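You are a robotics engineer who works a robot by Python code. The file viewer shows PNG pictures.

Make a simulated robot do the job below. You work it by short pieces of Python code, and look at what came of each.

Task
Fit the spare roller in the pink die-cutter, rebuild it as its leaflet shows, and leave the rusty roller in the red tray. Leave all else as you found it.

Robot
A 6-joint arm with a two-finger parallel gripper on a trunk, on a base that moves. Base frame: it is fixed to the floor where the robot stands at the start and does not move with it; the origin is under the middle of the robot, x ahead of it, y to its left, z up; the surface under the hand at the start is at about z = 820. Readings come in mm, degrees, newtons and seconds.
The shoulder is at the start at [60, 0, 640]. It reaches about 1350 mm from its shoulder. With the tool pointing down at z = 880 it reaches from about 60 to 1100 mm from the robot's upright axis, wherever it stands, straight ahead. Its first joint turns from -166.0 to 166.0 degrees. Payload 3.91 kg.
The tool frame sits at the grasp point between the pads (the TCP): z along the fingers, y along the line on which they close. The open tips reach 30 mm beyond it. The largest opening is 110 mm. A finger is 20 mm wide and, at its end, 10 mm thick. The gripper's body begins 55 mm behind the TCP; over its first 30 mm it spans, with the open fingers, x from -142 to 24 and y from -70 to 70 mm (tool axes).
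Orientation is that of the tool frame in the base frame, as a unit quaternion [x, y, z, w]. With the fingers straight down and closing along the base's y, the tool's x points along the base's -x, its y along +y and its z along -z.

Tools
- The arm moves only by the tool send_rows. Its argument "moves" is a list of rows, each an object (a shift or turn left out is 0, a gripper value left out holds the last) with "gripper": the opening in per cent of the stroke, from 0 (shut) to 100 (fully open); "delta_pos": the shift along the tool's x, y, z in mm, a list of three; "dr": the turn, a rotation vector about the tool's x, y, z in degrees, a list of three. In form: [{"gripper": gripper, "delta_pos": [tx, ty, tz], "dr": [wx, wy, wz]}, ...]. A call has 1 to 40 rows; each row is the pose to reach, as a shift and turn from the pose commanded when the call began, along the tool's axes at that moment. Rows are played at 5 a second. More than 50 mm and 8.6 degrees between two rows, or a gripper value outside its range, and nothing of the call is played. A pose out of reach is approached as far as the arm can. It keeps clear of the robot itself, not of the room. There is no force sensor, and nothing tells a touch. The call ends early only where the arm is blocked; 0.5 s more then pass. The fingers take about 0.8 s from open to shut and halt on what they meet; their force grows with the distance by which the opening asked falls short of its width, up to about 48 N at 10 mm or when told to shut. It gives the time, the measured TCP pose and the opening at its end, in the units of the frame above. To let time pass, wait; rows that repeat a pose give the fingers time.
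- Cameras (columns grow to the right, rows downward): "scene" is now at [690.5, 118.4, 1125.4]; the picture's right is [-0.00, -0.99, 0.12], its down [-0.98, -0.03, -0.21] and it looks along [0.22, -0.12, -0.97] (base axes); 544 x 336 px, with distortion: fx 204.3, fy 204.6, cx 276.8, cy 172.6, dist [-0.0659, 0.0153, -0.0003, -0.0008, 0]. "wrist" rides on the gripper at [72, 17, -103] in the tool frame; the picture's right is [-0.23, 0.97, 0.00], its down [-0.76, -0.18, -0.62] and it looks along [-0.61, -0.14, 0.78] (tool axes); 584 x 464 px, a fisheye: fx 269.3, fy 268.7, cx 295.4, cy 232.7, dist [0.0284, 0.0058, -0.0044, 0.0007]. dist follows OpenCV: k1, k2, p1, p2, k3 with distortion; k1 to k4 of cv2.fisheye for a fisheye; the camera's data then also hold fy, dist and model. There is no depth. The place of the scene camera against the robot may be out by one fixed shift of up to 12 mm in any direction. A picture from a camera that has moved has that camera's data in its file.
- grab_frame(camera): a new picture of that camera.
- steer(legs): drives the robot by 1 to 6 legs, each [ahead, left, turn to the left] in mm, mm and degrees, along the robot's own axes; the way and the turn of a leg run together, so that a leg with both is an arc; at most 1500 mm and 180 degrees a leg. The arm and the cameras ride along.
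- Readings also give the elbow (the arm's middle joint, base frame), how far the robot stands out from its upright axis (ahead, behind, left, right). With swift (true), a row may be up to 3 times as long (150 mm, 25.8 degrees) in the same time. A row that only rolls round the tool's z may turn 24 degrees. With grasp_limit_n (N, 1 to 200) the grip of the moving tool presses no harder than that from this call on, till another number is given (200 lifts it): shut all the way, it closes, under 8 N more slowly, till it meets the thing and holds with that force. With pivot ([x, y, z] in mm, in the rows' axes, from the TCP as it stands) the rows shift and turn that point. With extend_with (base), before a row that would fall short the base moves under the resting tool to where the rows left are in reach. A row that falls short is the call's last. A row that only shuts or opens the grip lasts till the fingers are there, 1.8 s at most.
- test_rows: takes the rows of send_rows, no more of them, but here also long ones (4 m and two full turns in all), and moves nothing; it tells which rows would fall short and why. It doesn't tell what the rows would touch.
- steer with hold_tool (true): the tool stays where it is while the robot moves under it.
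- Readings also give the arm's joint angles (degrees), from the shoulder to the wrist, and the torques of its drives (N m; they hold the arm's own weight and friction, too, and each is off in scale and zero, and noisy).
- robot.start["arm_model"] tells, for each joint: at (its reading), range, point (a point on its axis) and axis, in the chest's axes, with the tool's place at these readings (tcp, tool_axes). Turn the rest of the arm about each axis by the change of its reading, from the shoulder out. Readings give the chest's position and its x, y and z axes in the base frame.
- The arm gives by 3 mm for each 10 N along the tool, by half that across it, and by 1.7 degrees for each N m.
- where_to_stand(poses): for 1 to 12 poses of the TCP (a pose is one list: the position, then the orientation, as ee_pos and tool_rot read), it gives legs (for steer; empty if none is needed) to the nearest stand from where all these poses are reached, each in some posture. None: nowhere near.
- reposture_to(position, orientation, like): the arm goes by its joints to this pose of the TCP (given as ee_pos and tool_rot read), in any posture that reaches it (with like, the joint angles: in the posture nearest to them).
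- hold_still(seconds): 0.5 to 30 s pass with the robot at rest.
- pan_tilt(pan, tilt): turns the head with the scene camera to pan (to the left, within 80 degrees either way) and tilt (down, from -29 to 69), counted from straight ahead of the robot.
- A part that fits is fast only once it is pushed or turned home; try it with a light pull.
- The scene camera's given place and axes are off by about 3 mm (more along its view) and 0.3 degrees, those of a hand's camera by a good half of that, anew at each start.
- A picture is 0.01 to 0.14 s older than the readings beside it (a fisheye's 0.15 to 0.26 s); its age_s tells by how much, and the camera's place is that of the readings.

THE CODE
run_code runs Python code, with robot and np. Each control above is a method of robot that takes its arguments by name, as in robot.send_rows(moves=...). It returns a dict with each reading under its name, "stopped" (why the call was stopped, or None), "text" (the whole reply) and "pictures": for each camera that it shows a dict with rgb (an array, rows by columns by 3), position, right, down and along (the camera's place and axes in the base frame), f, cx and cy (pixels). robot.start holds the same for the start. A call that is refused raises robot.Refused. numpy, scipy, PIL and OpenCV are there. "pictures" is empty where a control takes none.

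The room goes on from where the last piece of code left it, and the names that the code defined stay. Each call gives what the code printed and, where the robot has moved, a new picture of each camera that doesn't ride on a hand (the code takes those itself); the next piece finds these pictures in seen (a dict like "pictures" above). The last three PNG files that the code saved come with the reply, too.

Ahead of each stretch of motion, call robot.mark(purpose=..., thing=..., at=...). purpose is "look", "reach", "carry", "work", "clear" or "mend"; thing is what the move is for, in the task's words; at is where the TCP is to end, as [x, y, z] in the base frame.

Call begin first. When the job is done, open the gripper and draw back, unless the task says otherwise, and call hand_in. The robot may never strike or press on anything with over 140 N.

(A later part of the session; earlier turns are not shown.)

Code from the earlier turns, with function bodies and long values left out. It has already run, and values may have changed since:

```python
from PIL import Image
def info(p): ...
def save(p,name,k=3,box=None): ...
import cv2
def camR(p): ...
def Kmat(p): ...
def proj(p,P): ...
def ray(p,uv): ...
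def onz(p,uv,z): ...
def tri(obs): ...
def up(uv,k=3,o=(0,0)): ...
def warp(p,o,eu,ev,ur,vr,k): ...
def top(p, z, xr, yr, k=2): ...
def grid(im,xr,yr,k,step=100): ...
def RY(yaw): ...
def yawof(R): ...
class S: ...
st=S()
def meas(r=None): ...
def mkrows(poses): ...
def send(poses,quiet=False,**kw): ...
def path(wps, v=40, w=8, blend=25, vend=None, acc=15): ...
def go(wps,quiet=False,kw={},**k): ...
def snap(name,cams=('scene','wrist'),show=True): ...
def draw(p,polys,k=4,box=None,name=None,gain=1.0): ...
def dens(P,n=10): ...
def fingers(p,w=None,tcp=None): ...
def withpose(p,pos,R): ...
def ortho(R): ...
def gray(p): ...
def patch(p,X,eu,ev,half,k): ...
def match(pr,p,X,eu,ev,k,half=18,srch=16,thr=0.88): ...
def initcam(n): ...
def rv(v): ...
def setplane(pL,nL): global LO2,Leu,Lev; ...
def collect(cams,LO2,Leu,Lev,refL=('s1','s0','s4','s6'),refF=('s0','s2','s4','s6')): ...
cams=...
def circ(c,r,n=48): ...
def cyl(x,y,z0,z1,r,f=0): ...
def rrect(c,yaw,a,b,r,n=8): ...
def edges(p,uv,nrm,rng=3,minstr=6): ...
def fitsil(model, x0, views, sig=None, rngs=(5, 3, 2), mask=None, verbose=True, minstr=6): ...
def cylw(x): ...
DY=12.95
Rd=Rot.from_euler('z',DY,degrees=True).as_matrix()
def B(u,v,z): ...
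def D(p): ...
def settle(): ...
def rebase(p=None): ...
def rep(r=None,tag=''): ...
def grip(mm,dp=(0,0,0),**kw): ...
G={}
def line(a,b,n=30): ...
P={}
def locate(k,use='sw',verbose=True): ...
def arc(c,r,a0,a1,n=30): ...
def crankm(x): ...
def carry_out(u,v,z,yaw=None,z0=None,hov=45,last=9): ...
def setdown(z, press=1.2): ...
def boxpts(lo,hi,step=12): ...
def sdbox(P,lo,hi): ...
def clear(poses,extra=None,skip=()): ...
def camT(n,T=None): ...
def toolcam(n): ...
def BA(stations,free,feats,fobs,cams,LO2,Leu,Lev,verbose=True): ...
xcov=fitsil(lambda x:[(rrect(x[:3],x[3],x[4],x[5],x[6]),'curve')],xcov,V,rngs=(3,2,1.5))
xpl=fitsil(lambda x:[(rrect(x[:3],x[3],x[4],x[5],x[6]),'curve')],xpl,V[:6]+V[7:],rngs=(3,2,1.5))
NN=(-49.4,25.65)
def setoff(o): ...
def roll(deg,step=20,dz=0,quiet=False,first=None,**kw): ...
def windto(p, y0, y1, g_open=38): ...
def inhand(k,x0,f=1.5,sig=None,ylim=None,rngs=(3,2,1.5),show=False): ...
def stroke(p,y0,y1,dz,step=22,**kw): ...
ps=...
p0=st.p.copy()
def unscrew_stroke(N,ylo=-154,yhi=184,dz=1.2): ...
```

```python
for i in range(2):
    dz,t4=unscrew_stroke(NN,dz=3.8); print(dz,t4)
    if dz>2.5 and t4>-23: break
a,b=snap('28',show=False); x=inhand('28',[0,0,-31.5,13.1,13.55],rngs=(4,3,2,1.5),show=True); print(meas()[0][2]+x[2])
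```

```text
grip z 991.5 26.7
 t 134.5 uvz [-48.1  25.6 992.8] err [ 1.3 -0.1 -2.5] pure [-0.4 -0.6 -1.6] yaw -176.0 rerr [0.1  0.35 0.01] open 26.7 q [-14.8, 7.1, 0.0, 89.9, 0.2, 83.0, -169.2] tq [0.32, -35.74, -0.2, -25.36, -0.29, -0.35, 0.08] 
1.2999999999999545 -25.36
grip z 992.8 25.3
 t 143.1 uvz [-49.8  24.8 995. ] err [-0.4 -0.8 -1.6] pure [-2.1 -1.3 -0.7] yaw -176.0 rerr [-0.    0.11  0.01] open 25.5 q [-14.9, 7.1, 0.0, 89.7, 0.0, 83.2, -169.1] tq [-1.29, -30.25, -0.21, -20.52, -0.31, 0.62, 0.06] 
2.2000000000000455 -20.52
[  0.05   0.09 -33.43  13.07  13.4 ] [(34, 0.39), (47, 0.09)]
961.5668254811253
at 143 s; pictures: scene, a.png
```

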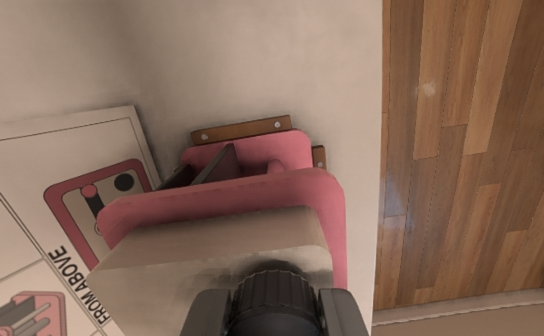

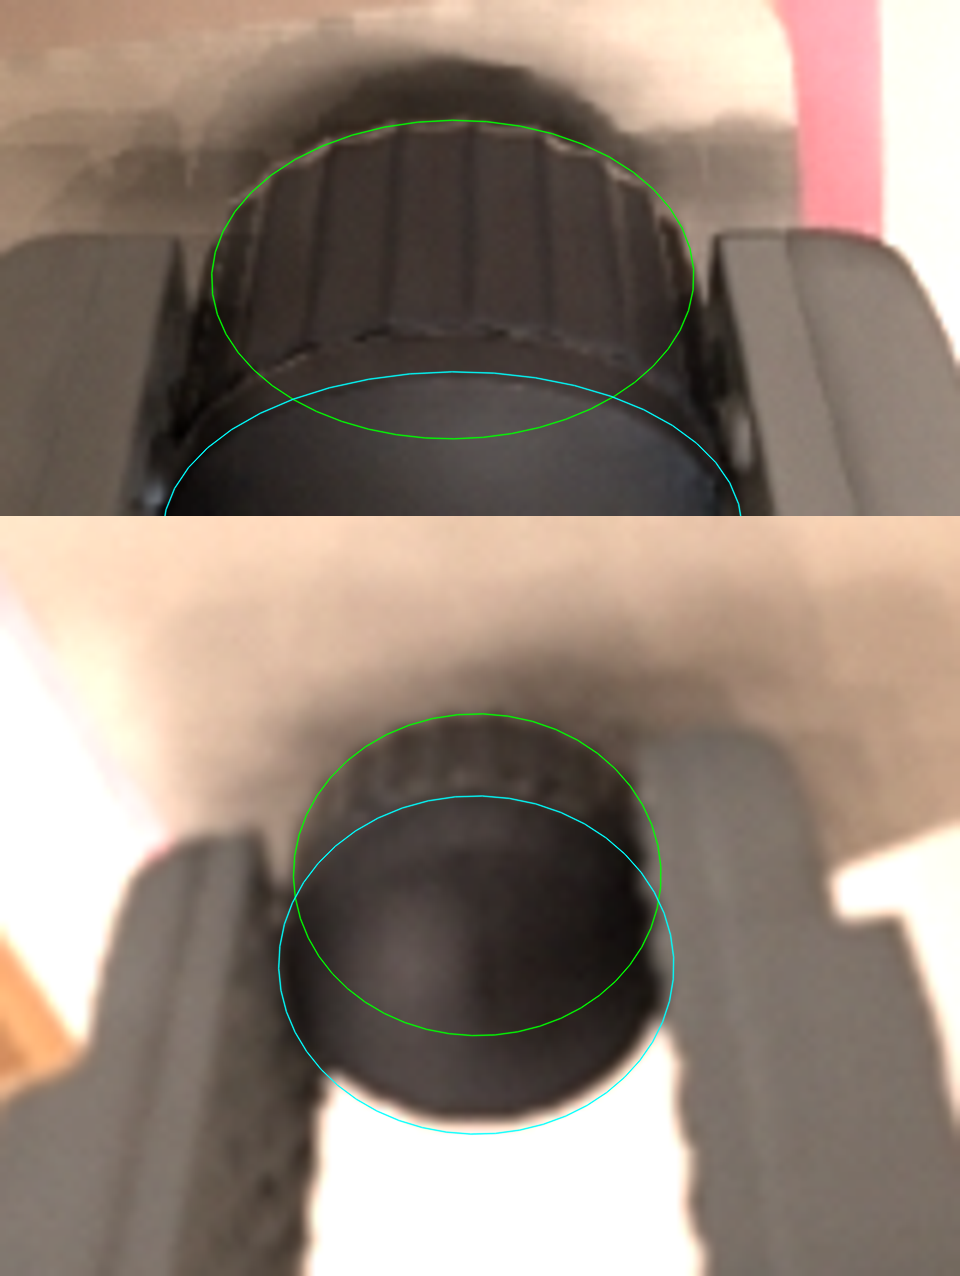

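```python
z0=meas()[0][2]
go([(st.p+np.array([0,0,4]),None,None)],v=4,acc=4)
if meas()[0][2]-z0>2 and st.r['joint torques'][3]>-24:
    robot.mark(purpose="carry", thing="near nut", at=B(-262,-184,853.5).tolist())
    ps=path([(B(*NN,1035),176,None),(B(-140,10,1045),125,None),(B(-265,-95,1010),62,None),(B(-262,-184,905),DY,None),(B(-262,-184,862),DY,None)],v=45,w=8.2,blend=25,vend=10,acc=8)
    print(len(ps),clear(ps,skip=('table',)))
    send(ps)
    setdown(853.6,0.6); P['nutN']=meas()
    robot.mark(purpose="clear", thing="near nut", at=B(-262,-184,900).tolist())
    grip(40)
    robot.mark(purpose="reach", thing="cover", at=B(0.3,-0.2,968).tolist())
    ps=path([(B(-262,-184,905),DY,42),(B(-258,-80,1030),DY,70),(B(-90,-5,1055),DY,100),(B(0.3,-0.2,1050),DY,110),(B(0.3,-0.2,1010),DY,110)],v=45,w=8.2,blend=40,vend=10)
    print(len(ps),clear(ps,skip=('table',)))
    send(ps); settle(); rep()
a,b=snap('29')
```

```text
t 143.8 uvz [ -49.7   25.8 1001. ] err [-0.3  0.2  0.4] pure [-2.  -0.3  1.3] yaw -176.2 rerr [-0.12  0.11 -0.22] open 25.5 q [-14.9, 7.1, 0.0, 89.1, 0.0, 83.8, -168.9] tq [-1.56, -31.86, -0.02, -20.95, 0.02, 0.21, -0.05] 
26 [(('fing', 'dc'), 8), (('head', 'leaf'), 14), (('fing', 'shaft'), 42), (('head', 'dc'), 52), (('head', 'spare'), 55), (('fing', 'spare'), 58)]
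 t 150.2 uvz [-260.9 -183.   860.9] err [ 1.1  1.  -1.1] pure [-0.6  0.5 -0.2] yaw 13.3 rerr [0.   0.   0.38] open 25.5 q [9.3, -7.3, 0.0, 119.7, 0.0, 67.5, -22.5] tq [-1.53, -16.27, -0.49, -20.39, 0.06, -0.08, 0.06] 
 t 150.9 uvz [-262.2 -184.   854. ] err [-0.2  0.  -0.1] pure [-1.9 -0.5  0.8] yaw 13.2 rerr [0.11 0.01 0.26] open 25.5 q [9.4, -7.1, 0.0, 120.3, 0.1, 66.7, -22.6] tq [-1.32, -15.79, 0.08, -19.89, -0.12, -0.14, 0.08] 
 t 151.4 uvz [-262.4 -184.3  853.9] err [-0.4 -0.3 -0.2] pure [-2.1 -0.8  0.7] yaw 12.7 rerr [ 0.13 -0.1  -0.21] open 40.2 q [9.4, -7.1, 0.0, 120.3, 0.1, 66.8, -22.2] tq [-1.45, -15.69, 0.33, -20.19, -0.16, -0.02, 0.08] 
15 [(('fing', 'dc'), 11), (('head', 'leaf'), 17), (('fing', 'shaft'), 32), (('head', 'dc'), 53), (('head', 'shaft'), 53), (('fing', 'spare'), 53)]
 t 155.6 uvz [   1.2   -0.  1010.7] err [0.9 0.2 0.7] pure [-0.8 -0.3  1.6] yaw 12.7 rerr [ 0.13 -0.1  -0.21] open 107.6 q [-12.7, 11.8, 0.0, 82.2, 0.0, 85.6, -0.1] tq [-0.81, -35.71, -0.02, -20.49, -0.22, -0.13, -0.03] 
 t 156.1 uvz [   1.3   -0.5 1010.4] err [ 1.  -0.3  0.4] pure [-0.7 -0.8  1.3] yaw 12.7 rerr [ 0.13 -0.1  -0.21] open 107.6 q [-12.7, 11.9, 0.0, 82.2, 0.0, 85.6, -0.1] tq [-1.59, -35.87, -0.47, -21.68, -0.08, -0.03, 0.02]
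at 156 s; pictures: scene, s.png, w.png
```

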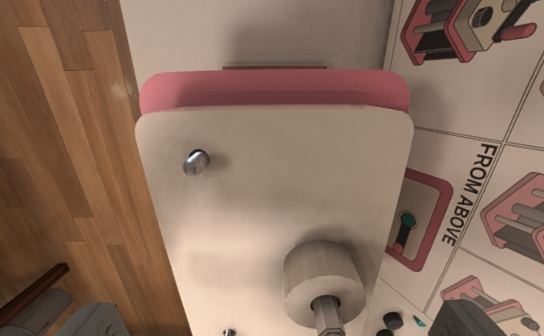

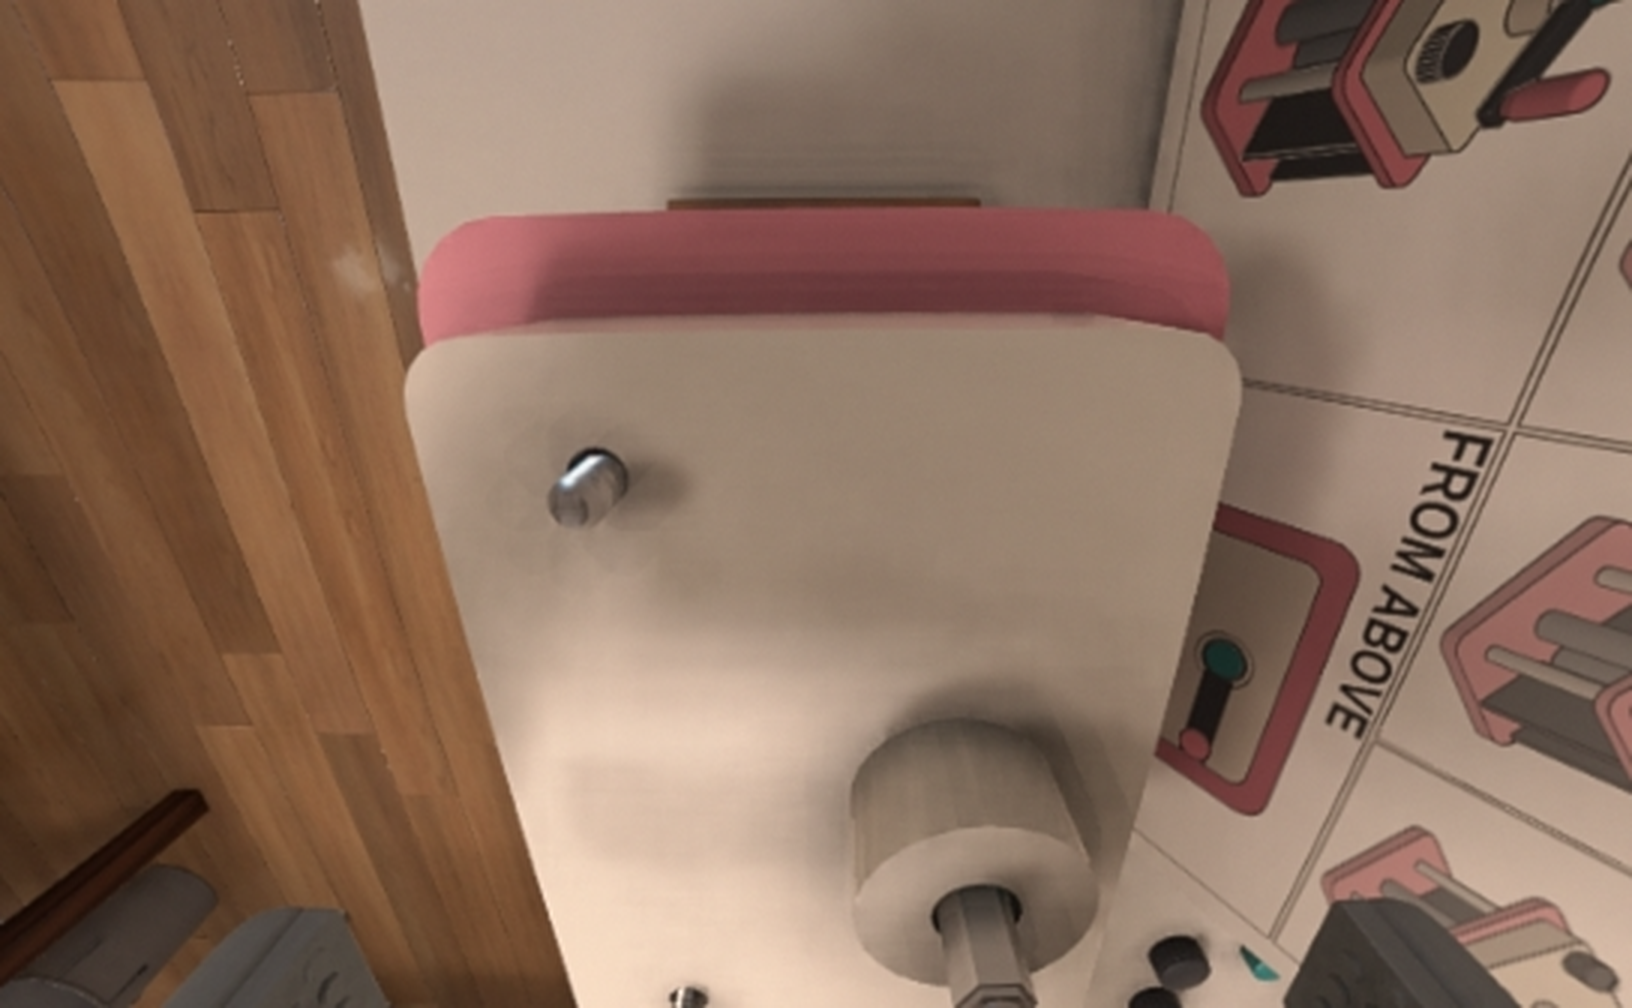

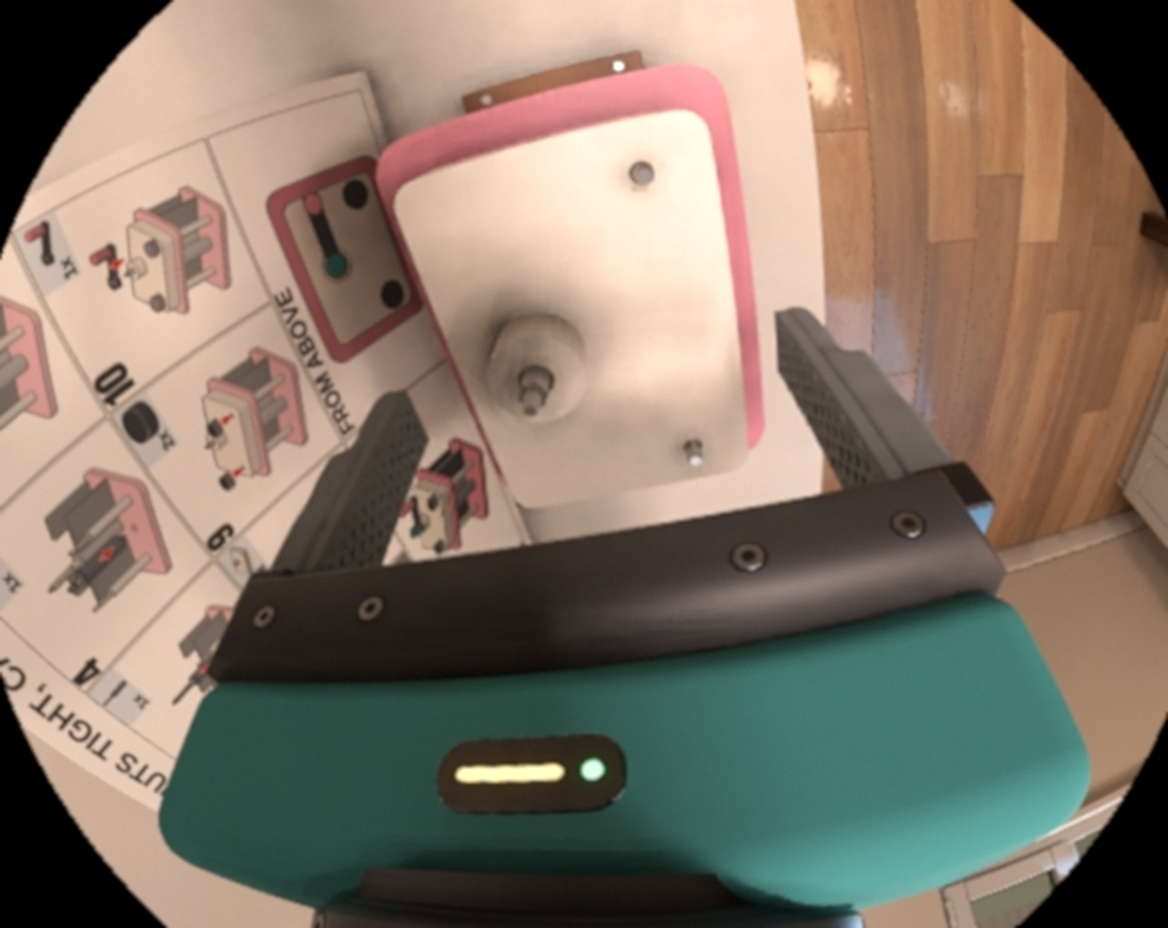

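```python
locate('29'); locate('26','s'); locate('17','s')
c=cams
X=tri([(c['s29'],up((570,511))),(c['w29'],up((696,457),2)),(c['s26'],up((826,718)))]); print('rodF top',X,D(X[0]))
X=tri([(c['s19'],up((354,366))),(c['w29'],up((530,405),2)),(c['s26'],up((284,553))),(c['s17'],up((829,660)))]); print('pin top',X,D(X[0]))
print('rodN',D(onz(c['w29'],up((641,174),2),964)))
xcov2=fitsil(lambda x:[(rrect(x[:3],x[3],x[4],x[5],x[6]),'curve')],xcov,[c['s29'],c['w29']],sig=[3,3,1,2,.1,.1,.1],rngs=(3,2,1.5)); print(D(xcov2))
go([(B(0.3-0.5,-0.2,967),DY,106)],v=15,acc=6,vend=5)
robot.mark(purpose="work", thing="cover", at=B(0.3,-0.2,1040).tolist())
send([(st.p,st.R,0)],grasp_limit_n=30)
G['cover']=meas()
a,b=snap('30')
```

```text
locate 29 [   0.56   -1.35 1010.04] d [-0.77 -0.89 -0.36] [-0.12 -0.06  0.05] {'s': (88, 0.18), 'w': (167, 0.18)}
locate 26 [  48.93   26.41 1029.69] d [-0.87 -0.05  1.59] [-0.12 -0.15 -0.1 ] {'s': (71, 0.18)}
locate 17 [ -24.44  -18.98 1045.67] d [-1.18  0.04  0.47] [0.   0.14 0.03] {'s': (137, 0.15)}
rodF top (array([805.8, 194.8, 964.6]), [array([-0.5,  0. ]), array([-0.3,  0.5]), array([ 0.2, -0.9])]) [ 49.92  26.13 964.6 ]
pin top (array([767.4, 140.8, 991.1]), [array([ 4.3, -2.5]), array([-0.4,  1.4]), array([-0.9, -0.5]), array([-0.2, -0.3])]) [  0.4  -17.89 991.1 ]
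rodN [-49.42  25.02 964.  ]
[764.11 158.08 956.03  13.16 131.52  93.68   8.15] [(348, 0.14), (301, 0.23)]
[  1.07  -0.32 956.03]
 t 157.6 uvz [  0.8   0.3 967.2] err [1.  0.5 0.2] pure [-0.7 -0.   1.1] yaw 12.7 rerr [ 0.13 -0.1  -0.21] open 107.6 q [-12.7, 11.9, 0.0, 86.5, 0.0, 81.2, 0.0] tq [-2.23, -34.58, -0.69, -20.82, 0.01, -0.12, 0.06] 
 t 158.8 uvz [  1.1   0.5 967. ] err [1.3 0.7 0. ] pure [-0.4  0.2  0.9] yaw 12.7 rerr [ 0.    0.   -0.21] open 93.6 q [-12.8, 12.0, 0.0, 86.4, -0.2, 81.4, 0.0] tq [-2.67, -35.39, -0.51, -20.9, 0.02, -0.37, 0.07]
at 159 s; pictures: scene, s.png, w.png
```

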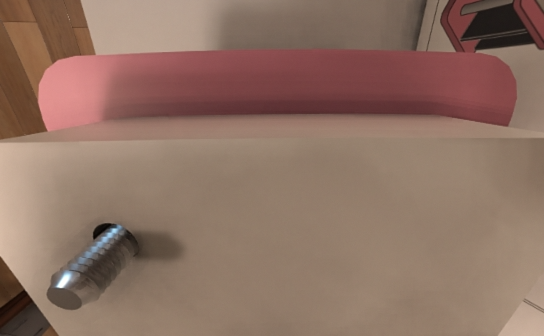

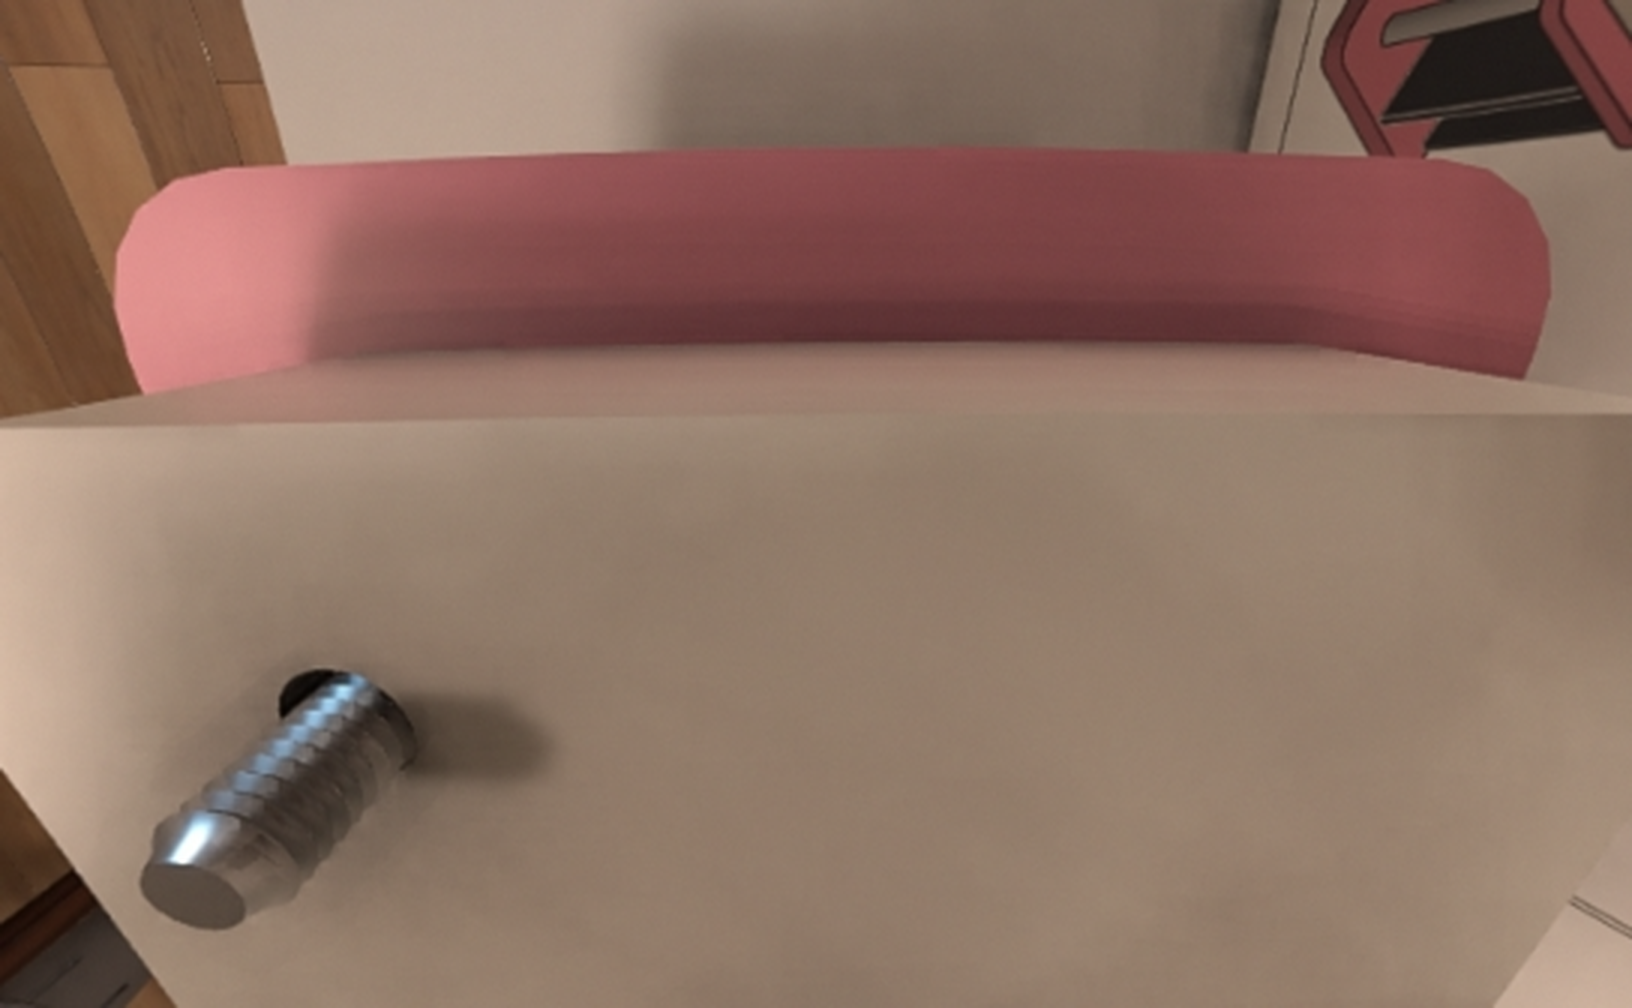

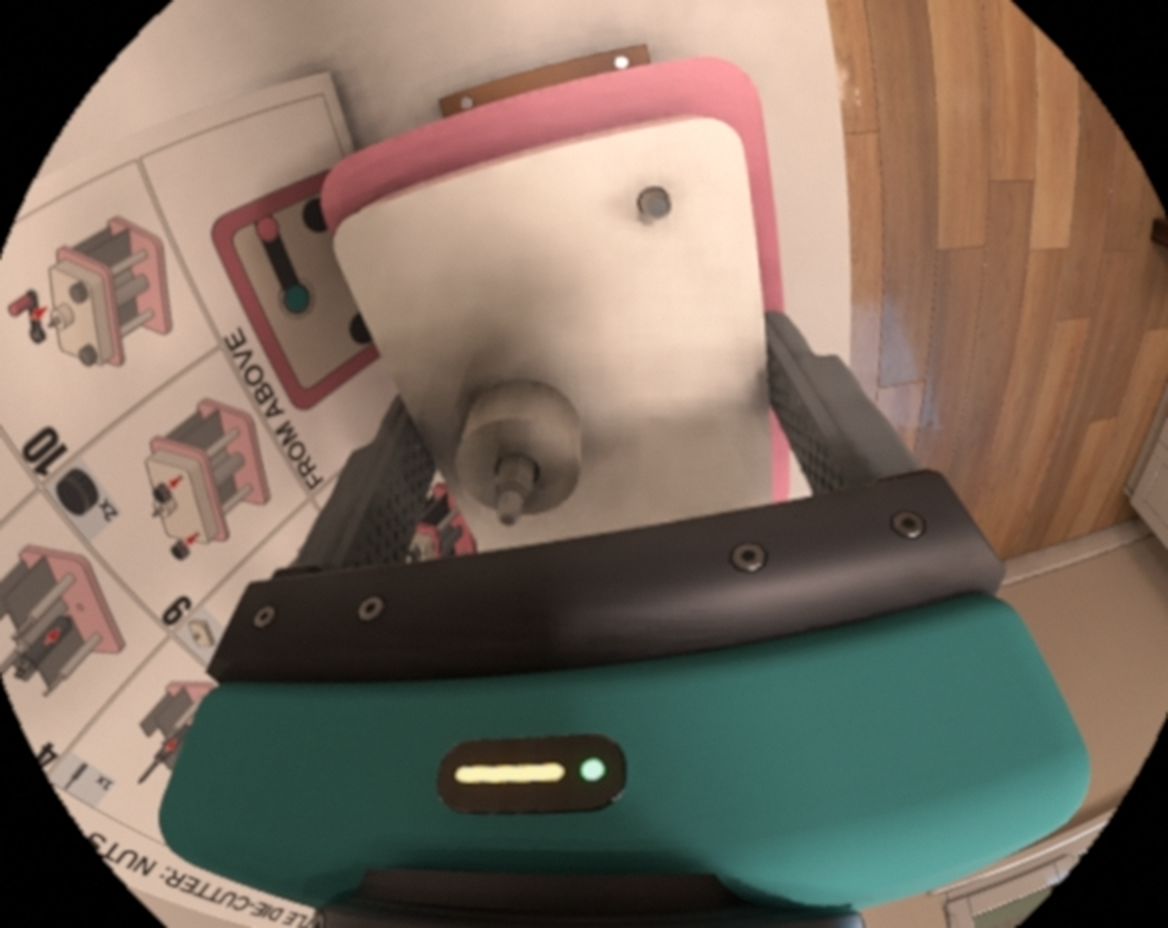

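```python
locate('30','w')
go([(st.p+np.array([0,0,20]),None,None)],v=6,acc=3,vend=6)
if st.r['joint torques'][3]>-26:
    go([(st.p+np.array([0,0,62]),None,None)],v=14,acc=7,vend=10)
a,b=snap('31')
```

```text
locate 30 [  0.53  -0.27 968.15] d [-0.62 -0.78  1.15] [-0.09 -0.01 -0.  ] {'w': (120, 0.17)}
 t 160.0 uvz [  0.9   0.8 987.8] err [1.1 1.  0.8] pure [-0.6  0.5  1.7] yaw 12.9 rerr [-0.13  0.1  -0.09] open 93.6 q [-12.7, 11.8, 0.0, 84.4, -0.1, 83.6, 0.0] tq [-0.83, -37.07, -0.08, -21.58, 0.03, -0.05, -0.09] 
 t 161.6 uvz [   1.9   -1.4 1049.5] err [ 2.1 -1.2  0.5] pure [ 0.4 -1.7  1.4] yaw 12.9 rerr [-0.11 -0.01 -0.09] open 93.6 q [-12.7, 12.2, 0.0, 77.7, -0.1, 90.0, 0.0] tq [-1.81, -37.1, -0.43, -21.78, -0.2, -0.08, 0.0]
at 162 s; pictures: scene, s.png, w.png
```

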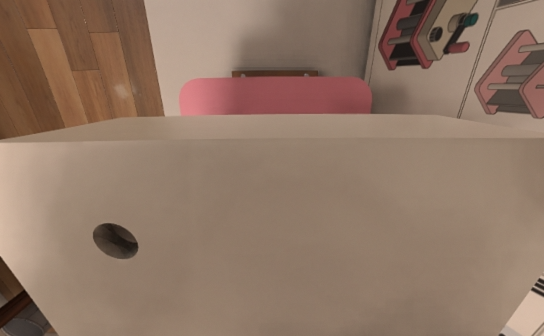

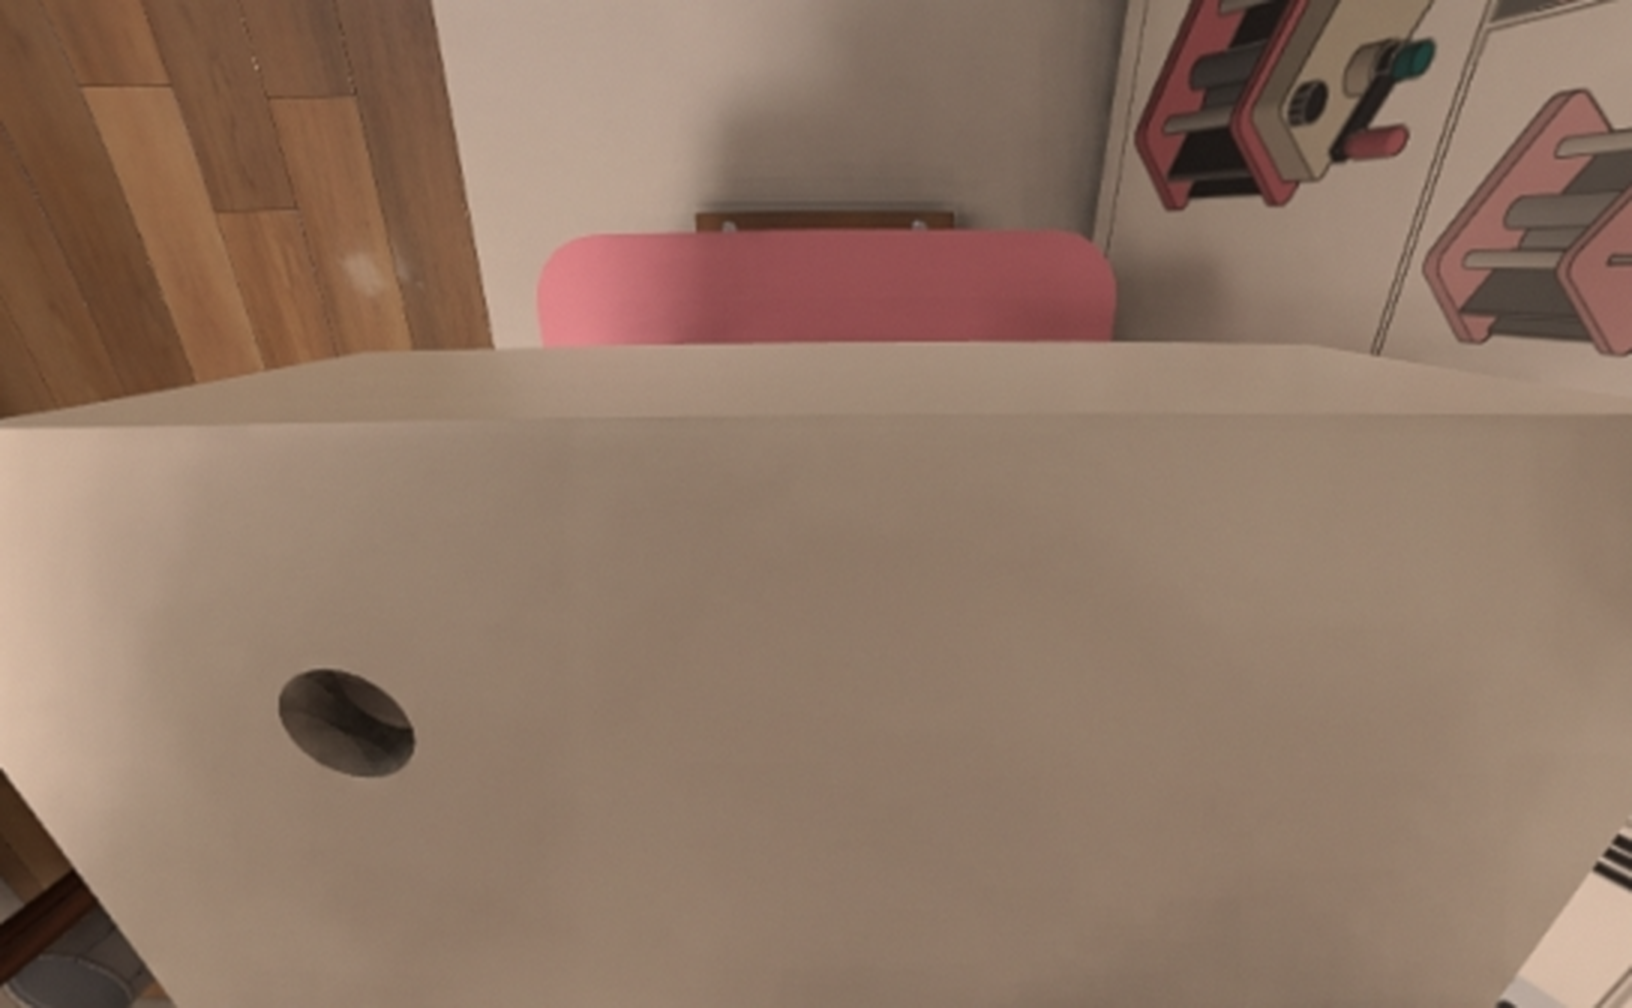

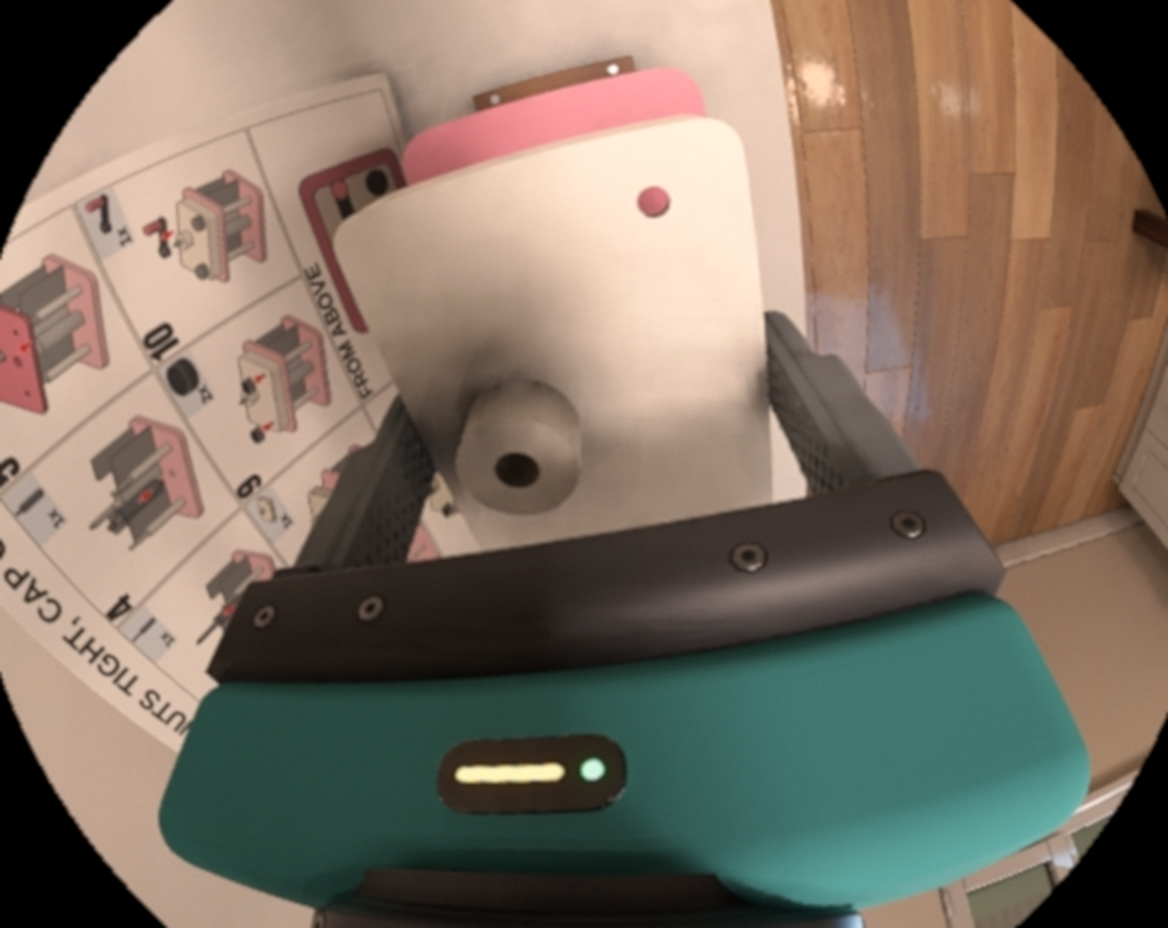

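```python
def coverm(x):
    c=np.array(x[:3]); Rr=rv([x[4],x[5],x[3]]); f=lambda P:c+P@Rr.T
    return [(f(rrect((0,0,0),0,131.5,93.6,8.15)),'curve'),(f(circ((x[7],x[8],0),3.0)),'curve'),(f(circ((-x[7],x[8],0),3.0)),'curve'),(f(line((65.75,-35,-x[6]),(65.75,35,-x[6]))),'curve'),(f(circ((0,x[9],x[10]),5.1)),'curve')]
tv=[toolcam('s31'),toolcam('w31')]
cm=lambda vi,mi,P,m:np.full(len(P),not((vi==1 and mi in(1,3)) or (vi==0 and mi in(2,4))))&((vi==0)|(m[:,1]<255))
xcv=fitsil(coverm,[0,0,-11.5,0,0,0,25,49.65,25.85,-17.8,17],tv,sig=[3,3,3,2,.5,.5,3,.3,.3,.3,1],rngs=(12,8,5,3,2,1.5),mask=cm,minstr=3)
a=draw(tv[0],[m[0] for m in coverm(xcv)],2); b=draw(tv[1],[m[0] for m in coverm(xcv)],4,(140,40,412,290)); Image.fromarray(np.vstack([a,b])).save('a.png')
held=boxpts((-66,-47,11),(66,47,38))
ps=path([(B(-60,-10,1056),DY,None),(B(-264,-80,1040),DY,None),(B(-264,-382,960),DY,None),(B(-264,-382,866),DY,None)],v=45,blend=45,vend=10)
print(len(ps),clear([(p,R,85) for p,R,g in ps],held,skip=('table',)))
```

```text
[  0.76   0.35 -11.96   0.49  -0.45   0.17  26.91  49.62  26.24 -17.95  18.34] [(344, 0.1), (32, 0.34), 0, (139, 0.09), 0, (248, 0.27), 0, (12, 0.4), 0, (30, 0.31)]
18 [(('head', 'tray'), 13), (('held', 'shaft'), 19), (('head', 'leaf'), 20), (('body', 'wall'), 34), (('fing', 'shaft'), 38), (('fing', 'wall'), 41)]
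at 162 s; pictures: a.png
```

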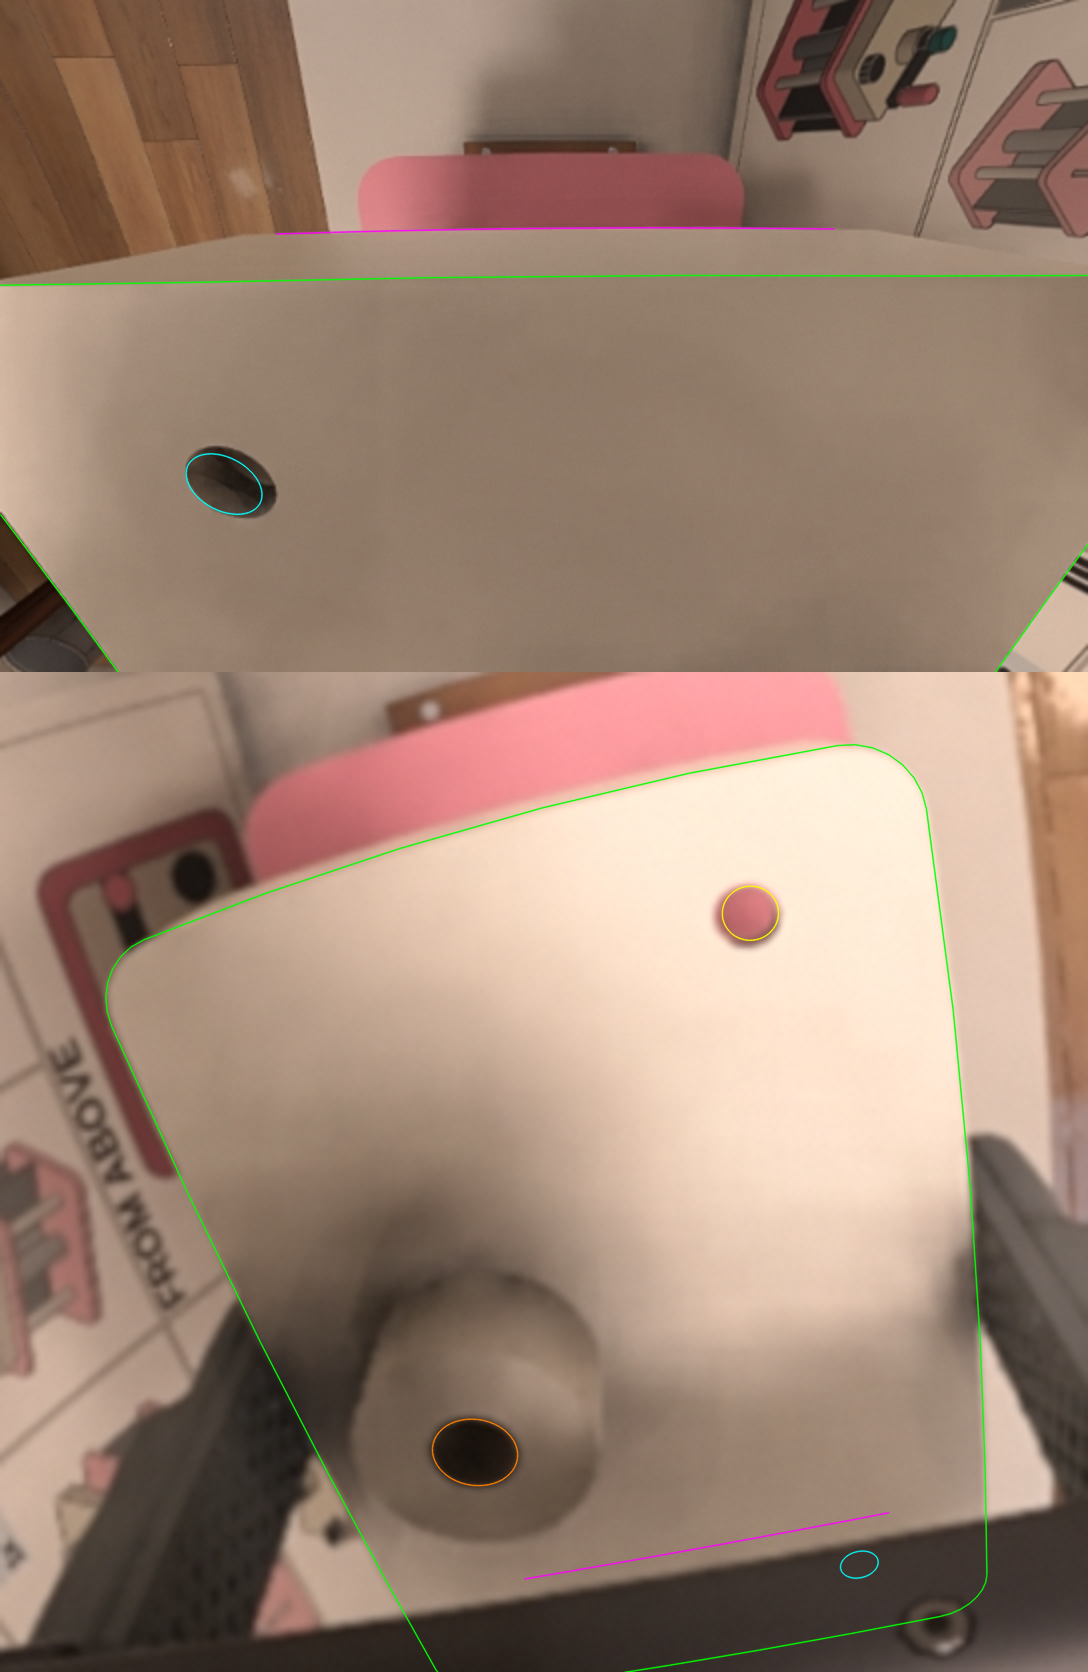

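```python
robot.mark(purpose="carry", thing="cover", at=B(-264,-382,858).tolist())
go([(B(-60,-10,1056),DY,None),(B(-266,-80,1040),DY,None),(B(-266,-380,960),DY,None),(B(-264,-380,868),DY,None)],v=45,blend=45,vend=10)
setdown(858,0.8); P['cover']=meas()
a,b=snap('32',show=False)
robot.mark(purpose="clear", thing="cover", at=B(-264,-380,940).tolist())
grip(110)
robot.mark(purpose="reach", thing="gear", at=B(0,0,1040).tolist())
ps=path([(B(-266,-380,960),DY,110),(B(-262,-80,1040),DY,70),(B(-60,0,1050),DY,50),(B(-10,5,1042),DY,50)],v=45,w=8.2,blend=40,vend=12)
print(len(ps),clear(ps,skip=('table',)))
send(ps); settle(); rep()
a,b=snap('33')
```

```text
t 166.4 uvz [-264.6 -379.8  866.8] err [-0.5  0.2 -1.2] pure [-2.2 -0.3 -0.3] yaw 12.9 rerr [-0.13  0.1  -0.09] open 93.6 q [27.1, 1.9, 0.0, 109.5, -0.1, 68.5, -39.8] tq [-1.98, -25.3, -0.18, -21.54, 0.03, -0.02, 0.06] 
 t 167.4 uvz [-265.1 -380.3  857.7] err [-1.1 -0.3 -0.7] pure [-2.8 -0.8  0.2] yaw 12.9 rerr [-0.01  0.11 -0.09] open 93.6 q [27.1, 2.2, 0.0, 110.1, 0.0, 67.5, -39.8] tq [-1.36, -26.33, 0.11, -20.64, 0.06, -0.2, 0.02] 
 t 167.9 uvz [-264.9 -379.9  858.3] err [-0.9  0.1 -0.1] pure [-2.6 -0.4  0.8] yaw 12.9 rerr [-0.01  0.11 -0.09] open 109.6 q [27.1, 2.2, 0.0, 110.1, 0.0, 67.7, -39.9] tq [-1.52, -25.33, 0.76, -20.45, 0.06, -0.03, 0.01] 
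18 [(('fing', 'shaft'), 18), (('head', 'leaf'), 19), (('head', 'tray'), 20), (('fing', 'wall'), 35), (('body', 'wall'), 36), (('fing', 'dc'), 43)]
 t 172.8 uvz [ -11.     6.1 1041.6] err [-1.   1.1 -0.4] pure [-2.7  0.6  0.5] yaw 12.9 rerr [-0.2  -0.25 -0.09] open 50.3 q [-13.2, 10.8, 0.0, 80.2, -0.2, 88.6, 0.4] tq [-0.93, -34.65, -0.23, -21.31, 0.09, -0.25, 0.0] 
 t 173.3 uvz [ -11.1    6.2 1041.6] err [-1.1  1.2 -0.4] pure [-2.8  0.7  0.5] yaw 12.9 rerr [-0.2  -0.25 -0.09] open 50.3 q [-13.2, 10.8, 0.0, 80.2, -0.2, 88.6, 0.4] tq [-1.52, -34.28, -0.32, -20.92, -0.14, 0.0, 0.06]
at 173 s; pictures: scene, s.png, w.png
```

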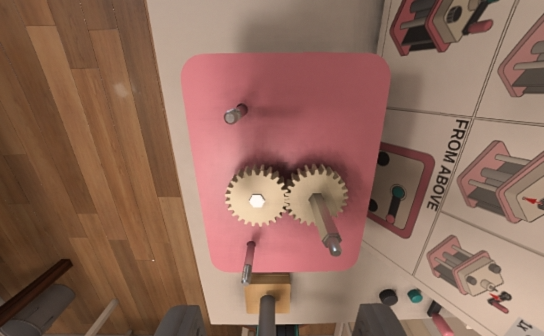

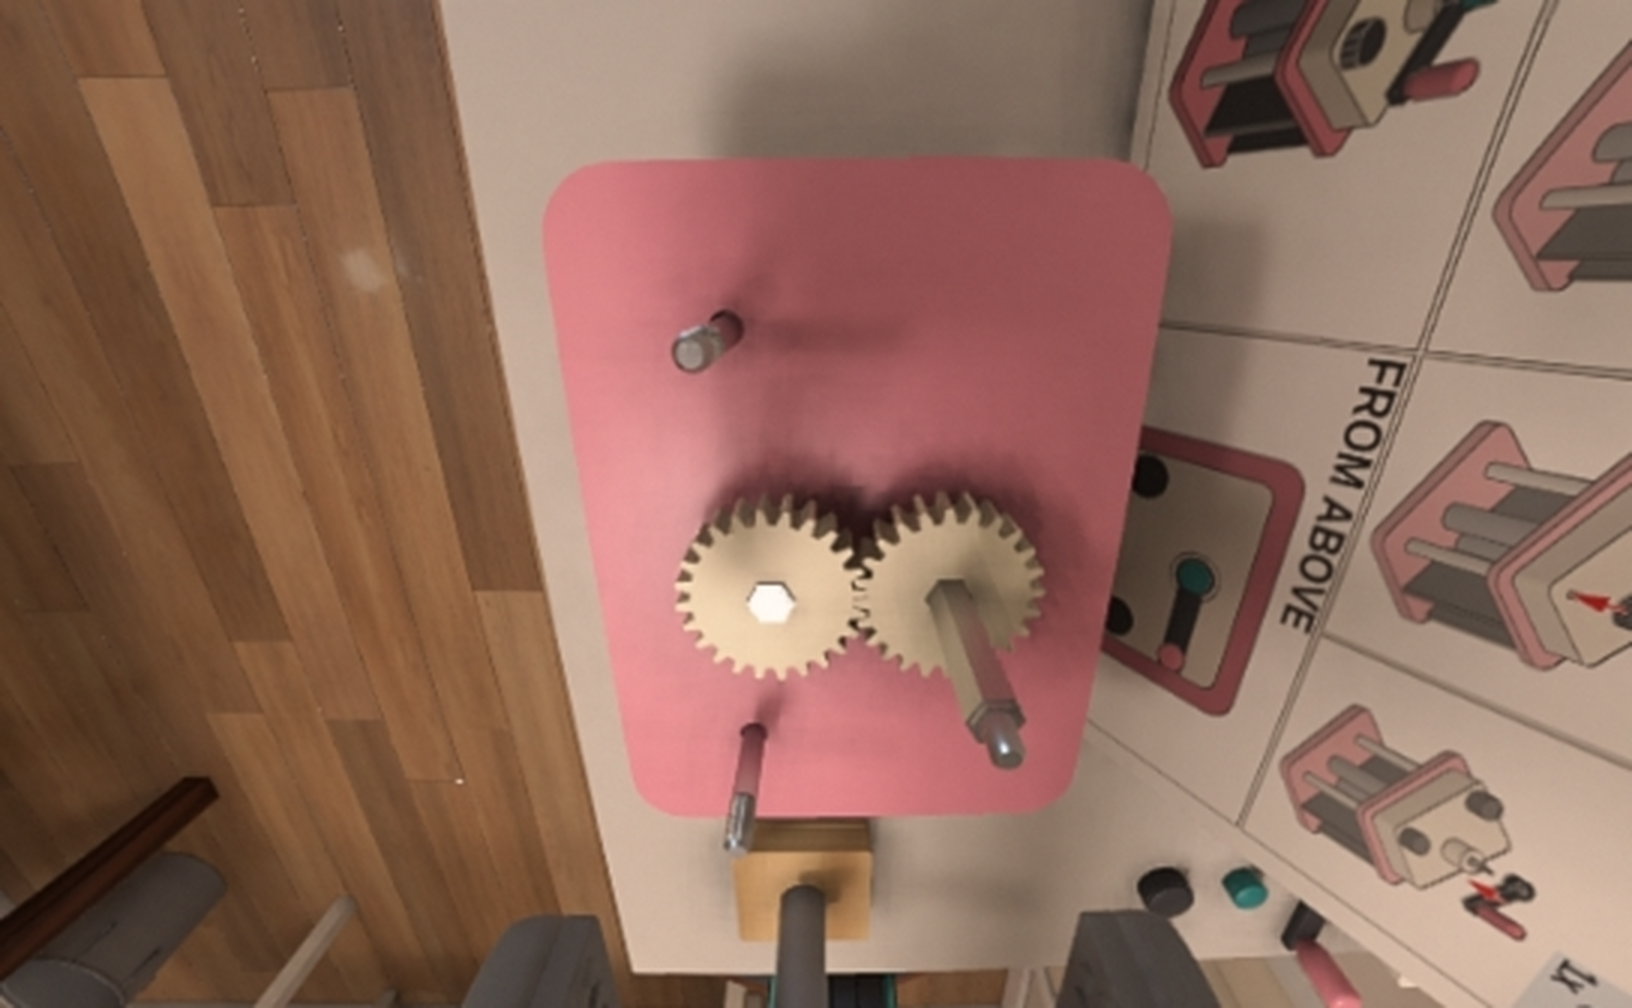

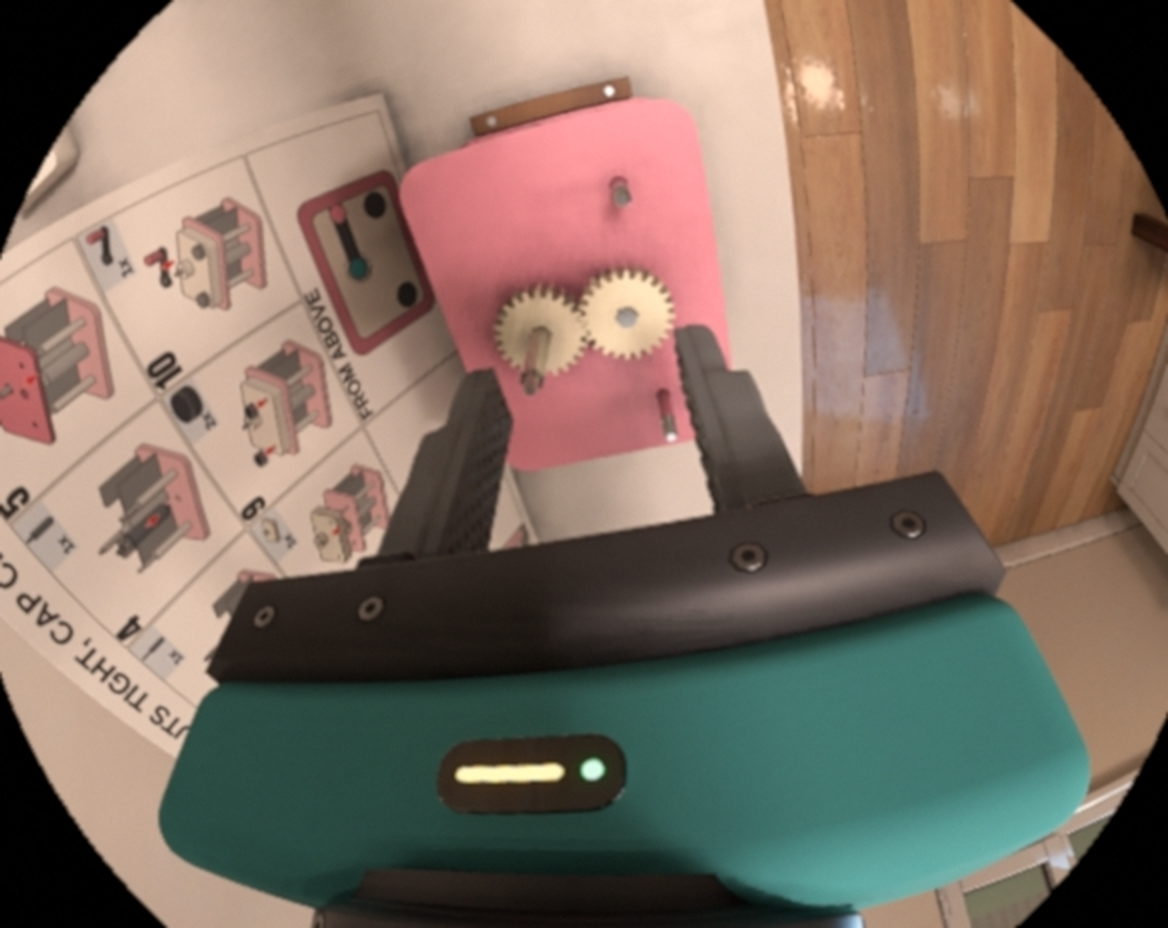

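```python
locate('33'); c=cams
X=tri([(c['s33'],up((771,603))),(c['w33'],up((627,316),2))]); print('idler top',X,D(X[0]))
X=tri([(c['s33'],up((690,353))),(c['w33'],up((671,436),2))]); print('rodF',X,D(X[0]))
X=tri([(c['s33'],up((735,850))),(c['w33'],up((622,198),2))]); print('rodN',X,D(X[0]))
X=tri([(c['s33'],up((1008,755))),(c['w33'],up((531,387),2))]); print('pin',X,D(X[0]))
xpl2=fitsil(lambda x:[(rrect(x[:3],x[3],x[4],x[5],x[6]),'curve')],xpl,[c['s33'],c['w33']],sig=[3,3,3,2,1,1,1],rngs=(3,2,1.5)); print(D(xpl2))
def topd(p,z,ur,vr,k=10):
    return warp(p,B(0,0,z),-Rd[:,1],Rd[:,0],(-vr[1],-vr[0]),ur,k)
zt=X0=None
def gearpts(c,ph,r=19.3,N=24):
    return c+r*np.stack([np.cos(np.radians(DY+ph+np.arange(N)*360/N)),np.sin(np.radians(DY+ph+np.arange(N)*360/N)),np.zeros(N)],1)
a=topd(c['s33'],945,(-28,28),(-45,45),12); b=topd(c['w33'],945,(-28,28),(-45,45),12)
for im in(a,b):
    for v in (-18,18): cv2.drawMarker(im,(int((45-v)*12),28*12),(0,255,0),cv2.MARKER_CROSS,20,1); cv2.circle(im,(int((45-v)*12),28*12),int(19.5*12),(0,255,0),1)
Image.fromarray(np.vstack([a,b])).save('a.png')
```

```text
locate 33 [ -10.73    5.44 1041.85] d [ 0.36 -0.75  0.25] [ 0.06  0.04 -0.02] {'s': (128, 0.14), 'w': (195, 0.17)}
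idler top (array([759.4, 175.4, 948.5]), [array([-0.3, -0. ]), array([-0.2,  0. ])]) [  0.36  17.62 948.5 ]
rodF (array([806.3, 194.6, 964.6]), [array([-0.1, -0. ]), array([-0.1, -0. ])]) [ 50.37  25.82 964.6 ]
rodN (array([709.3, 172.1, 964.6]), [array([0.2, 0. ]), array([ 0.2, -0. ])]) [-49.21  25.63 964.6 ]
pin (array([767.4, 141. , 990.6]), [array([-0.9, -0.1]), array([-0.5,  0.2])]) [  0.44 -17.7  990.6 ]
[764.23 157.97 929.99  13.23 159.28 119.74  14.26] [(381, 0.16), (201, 0.19)]
[  1.15  -0.45 929.99]
at 173 s; pictures: a.png
```

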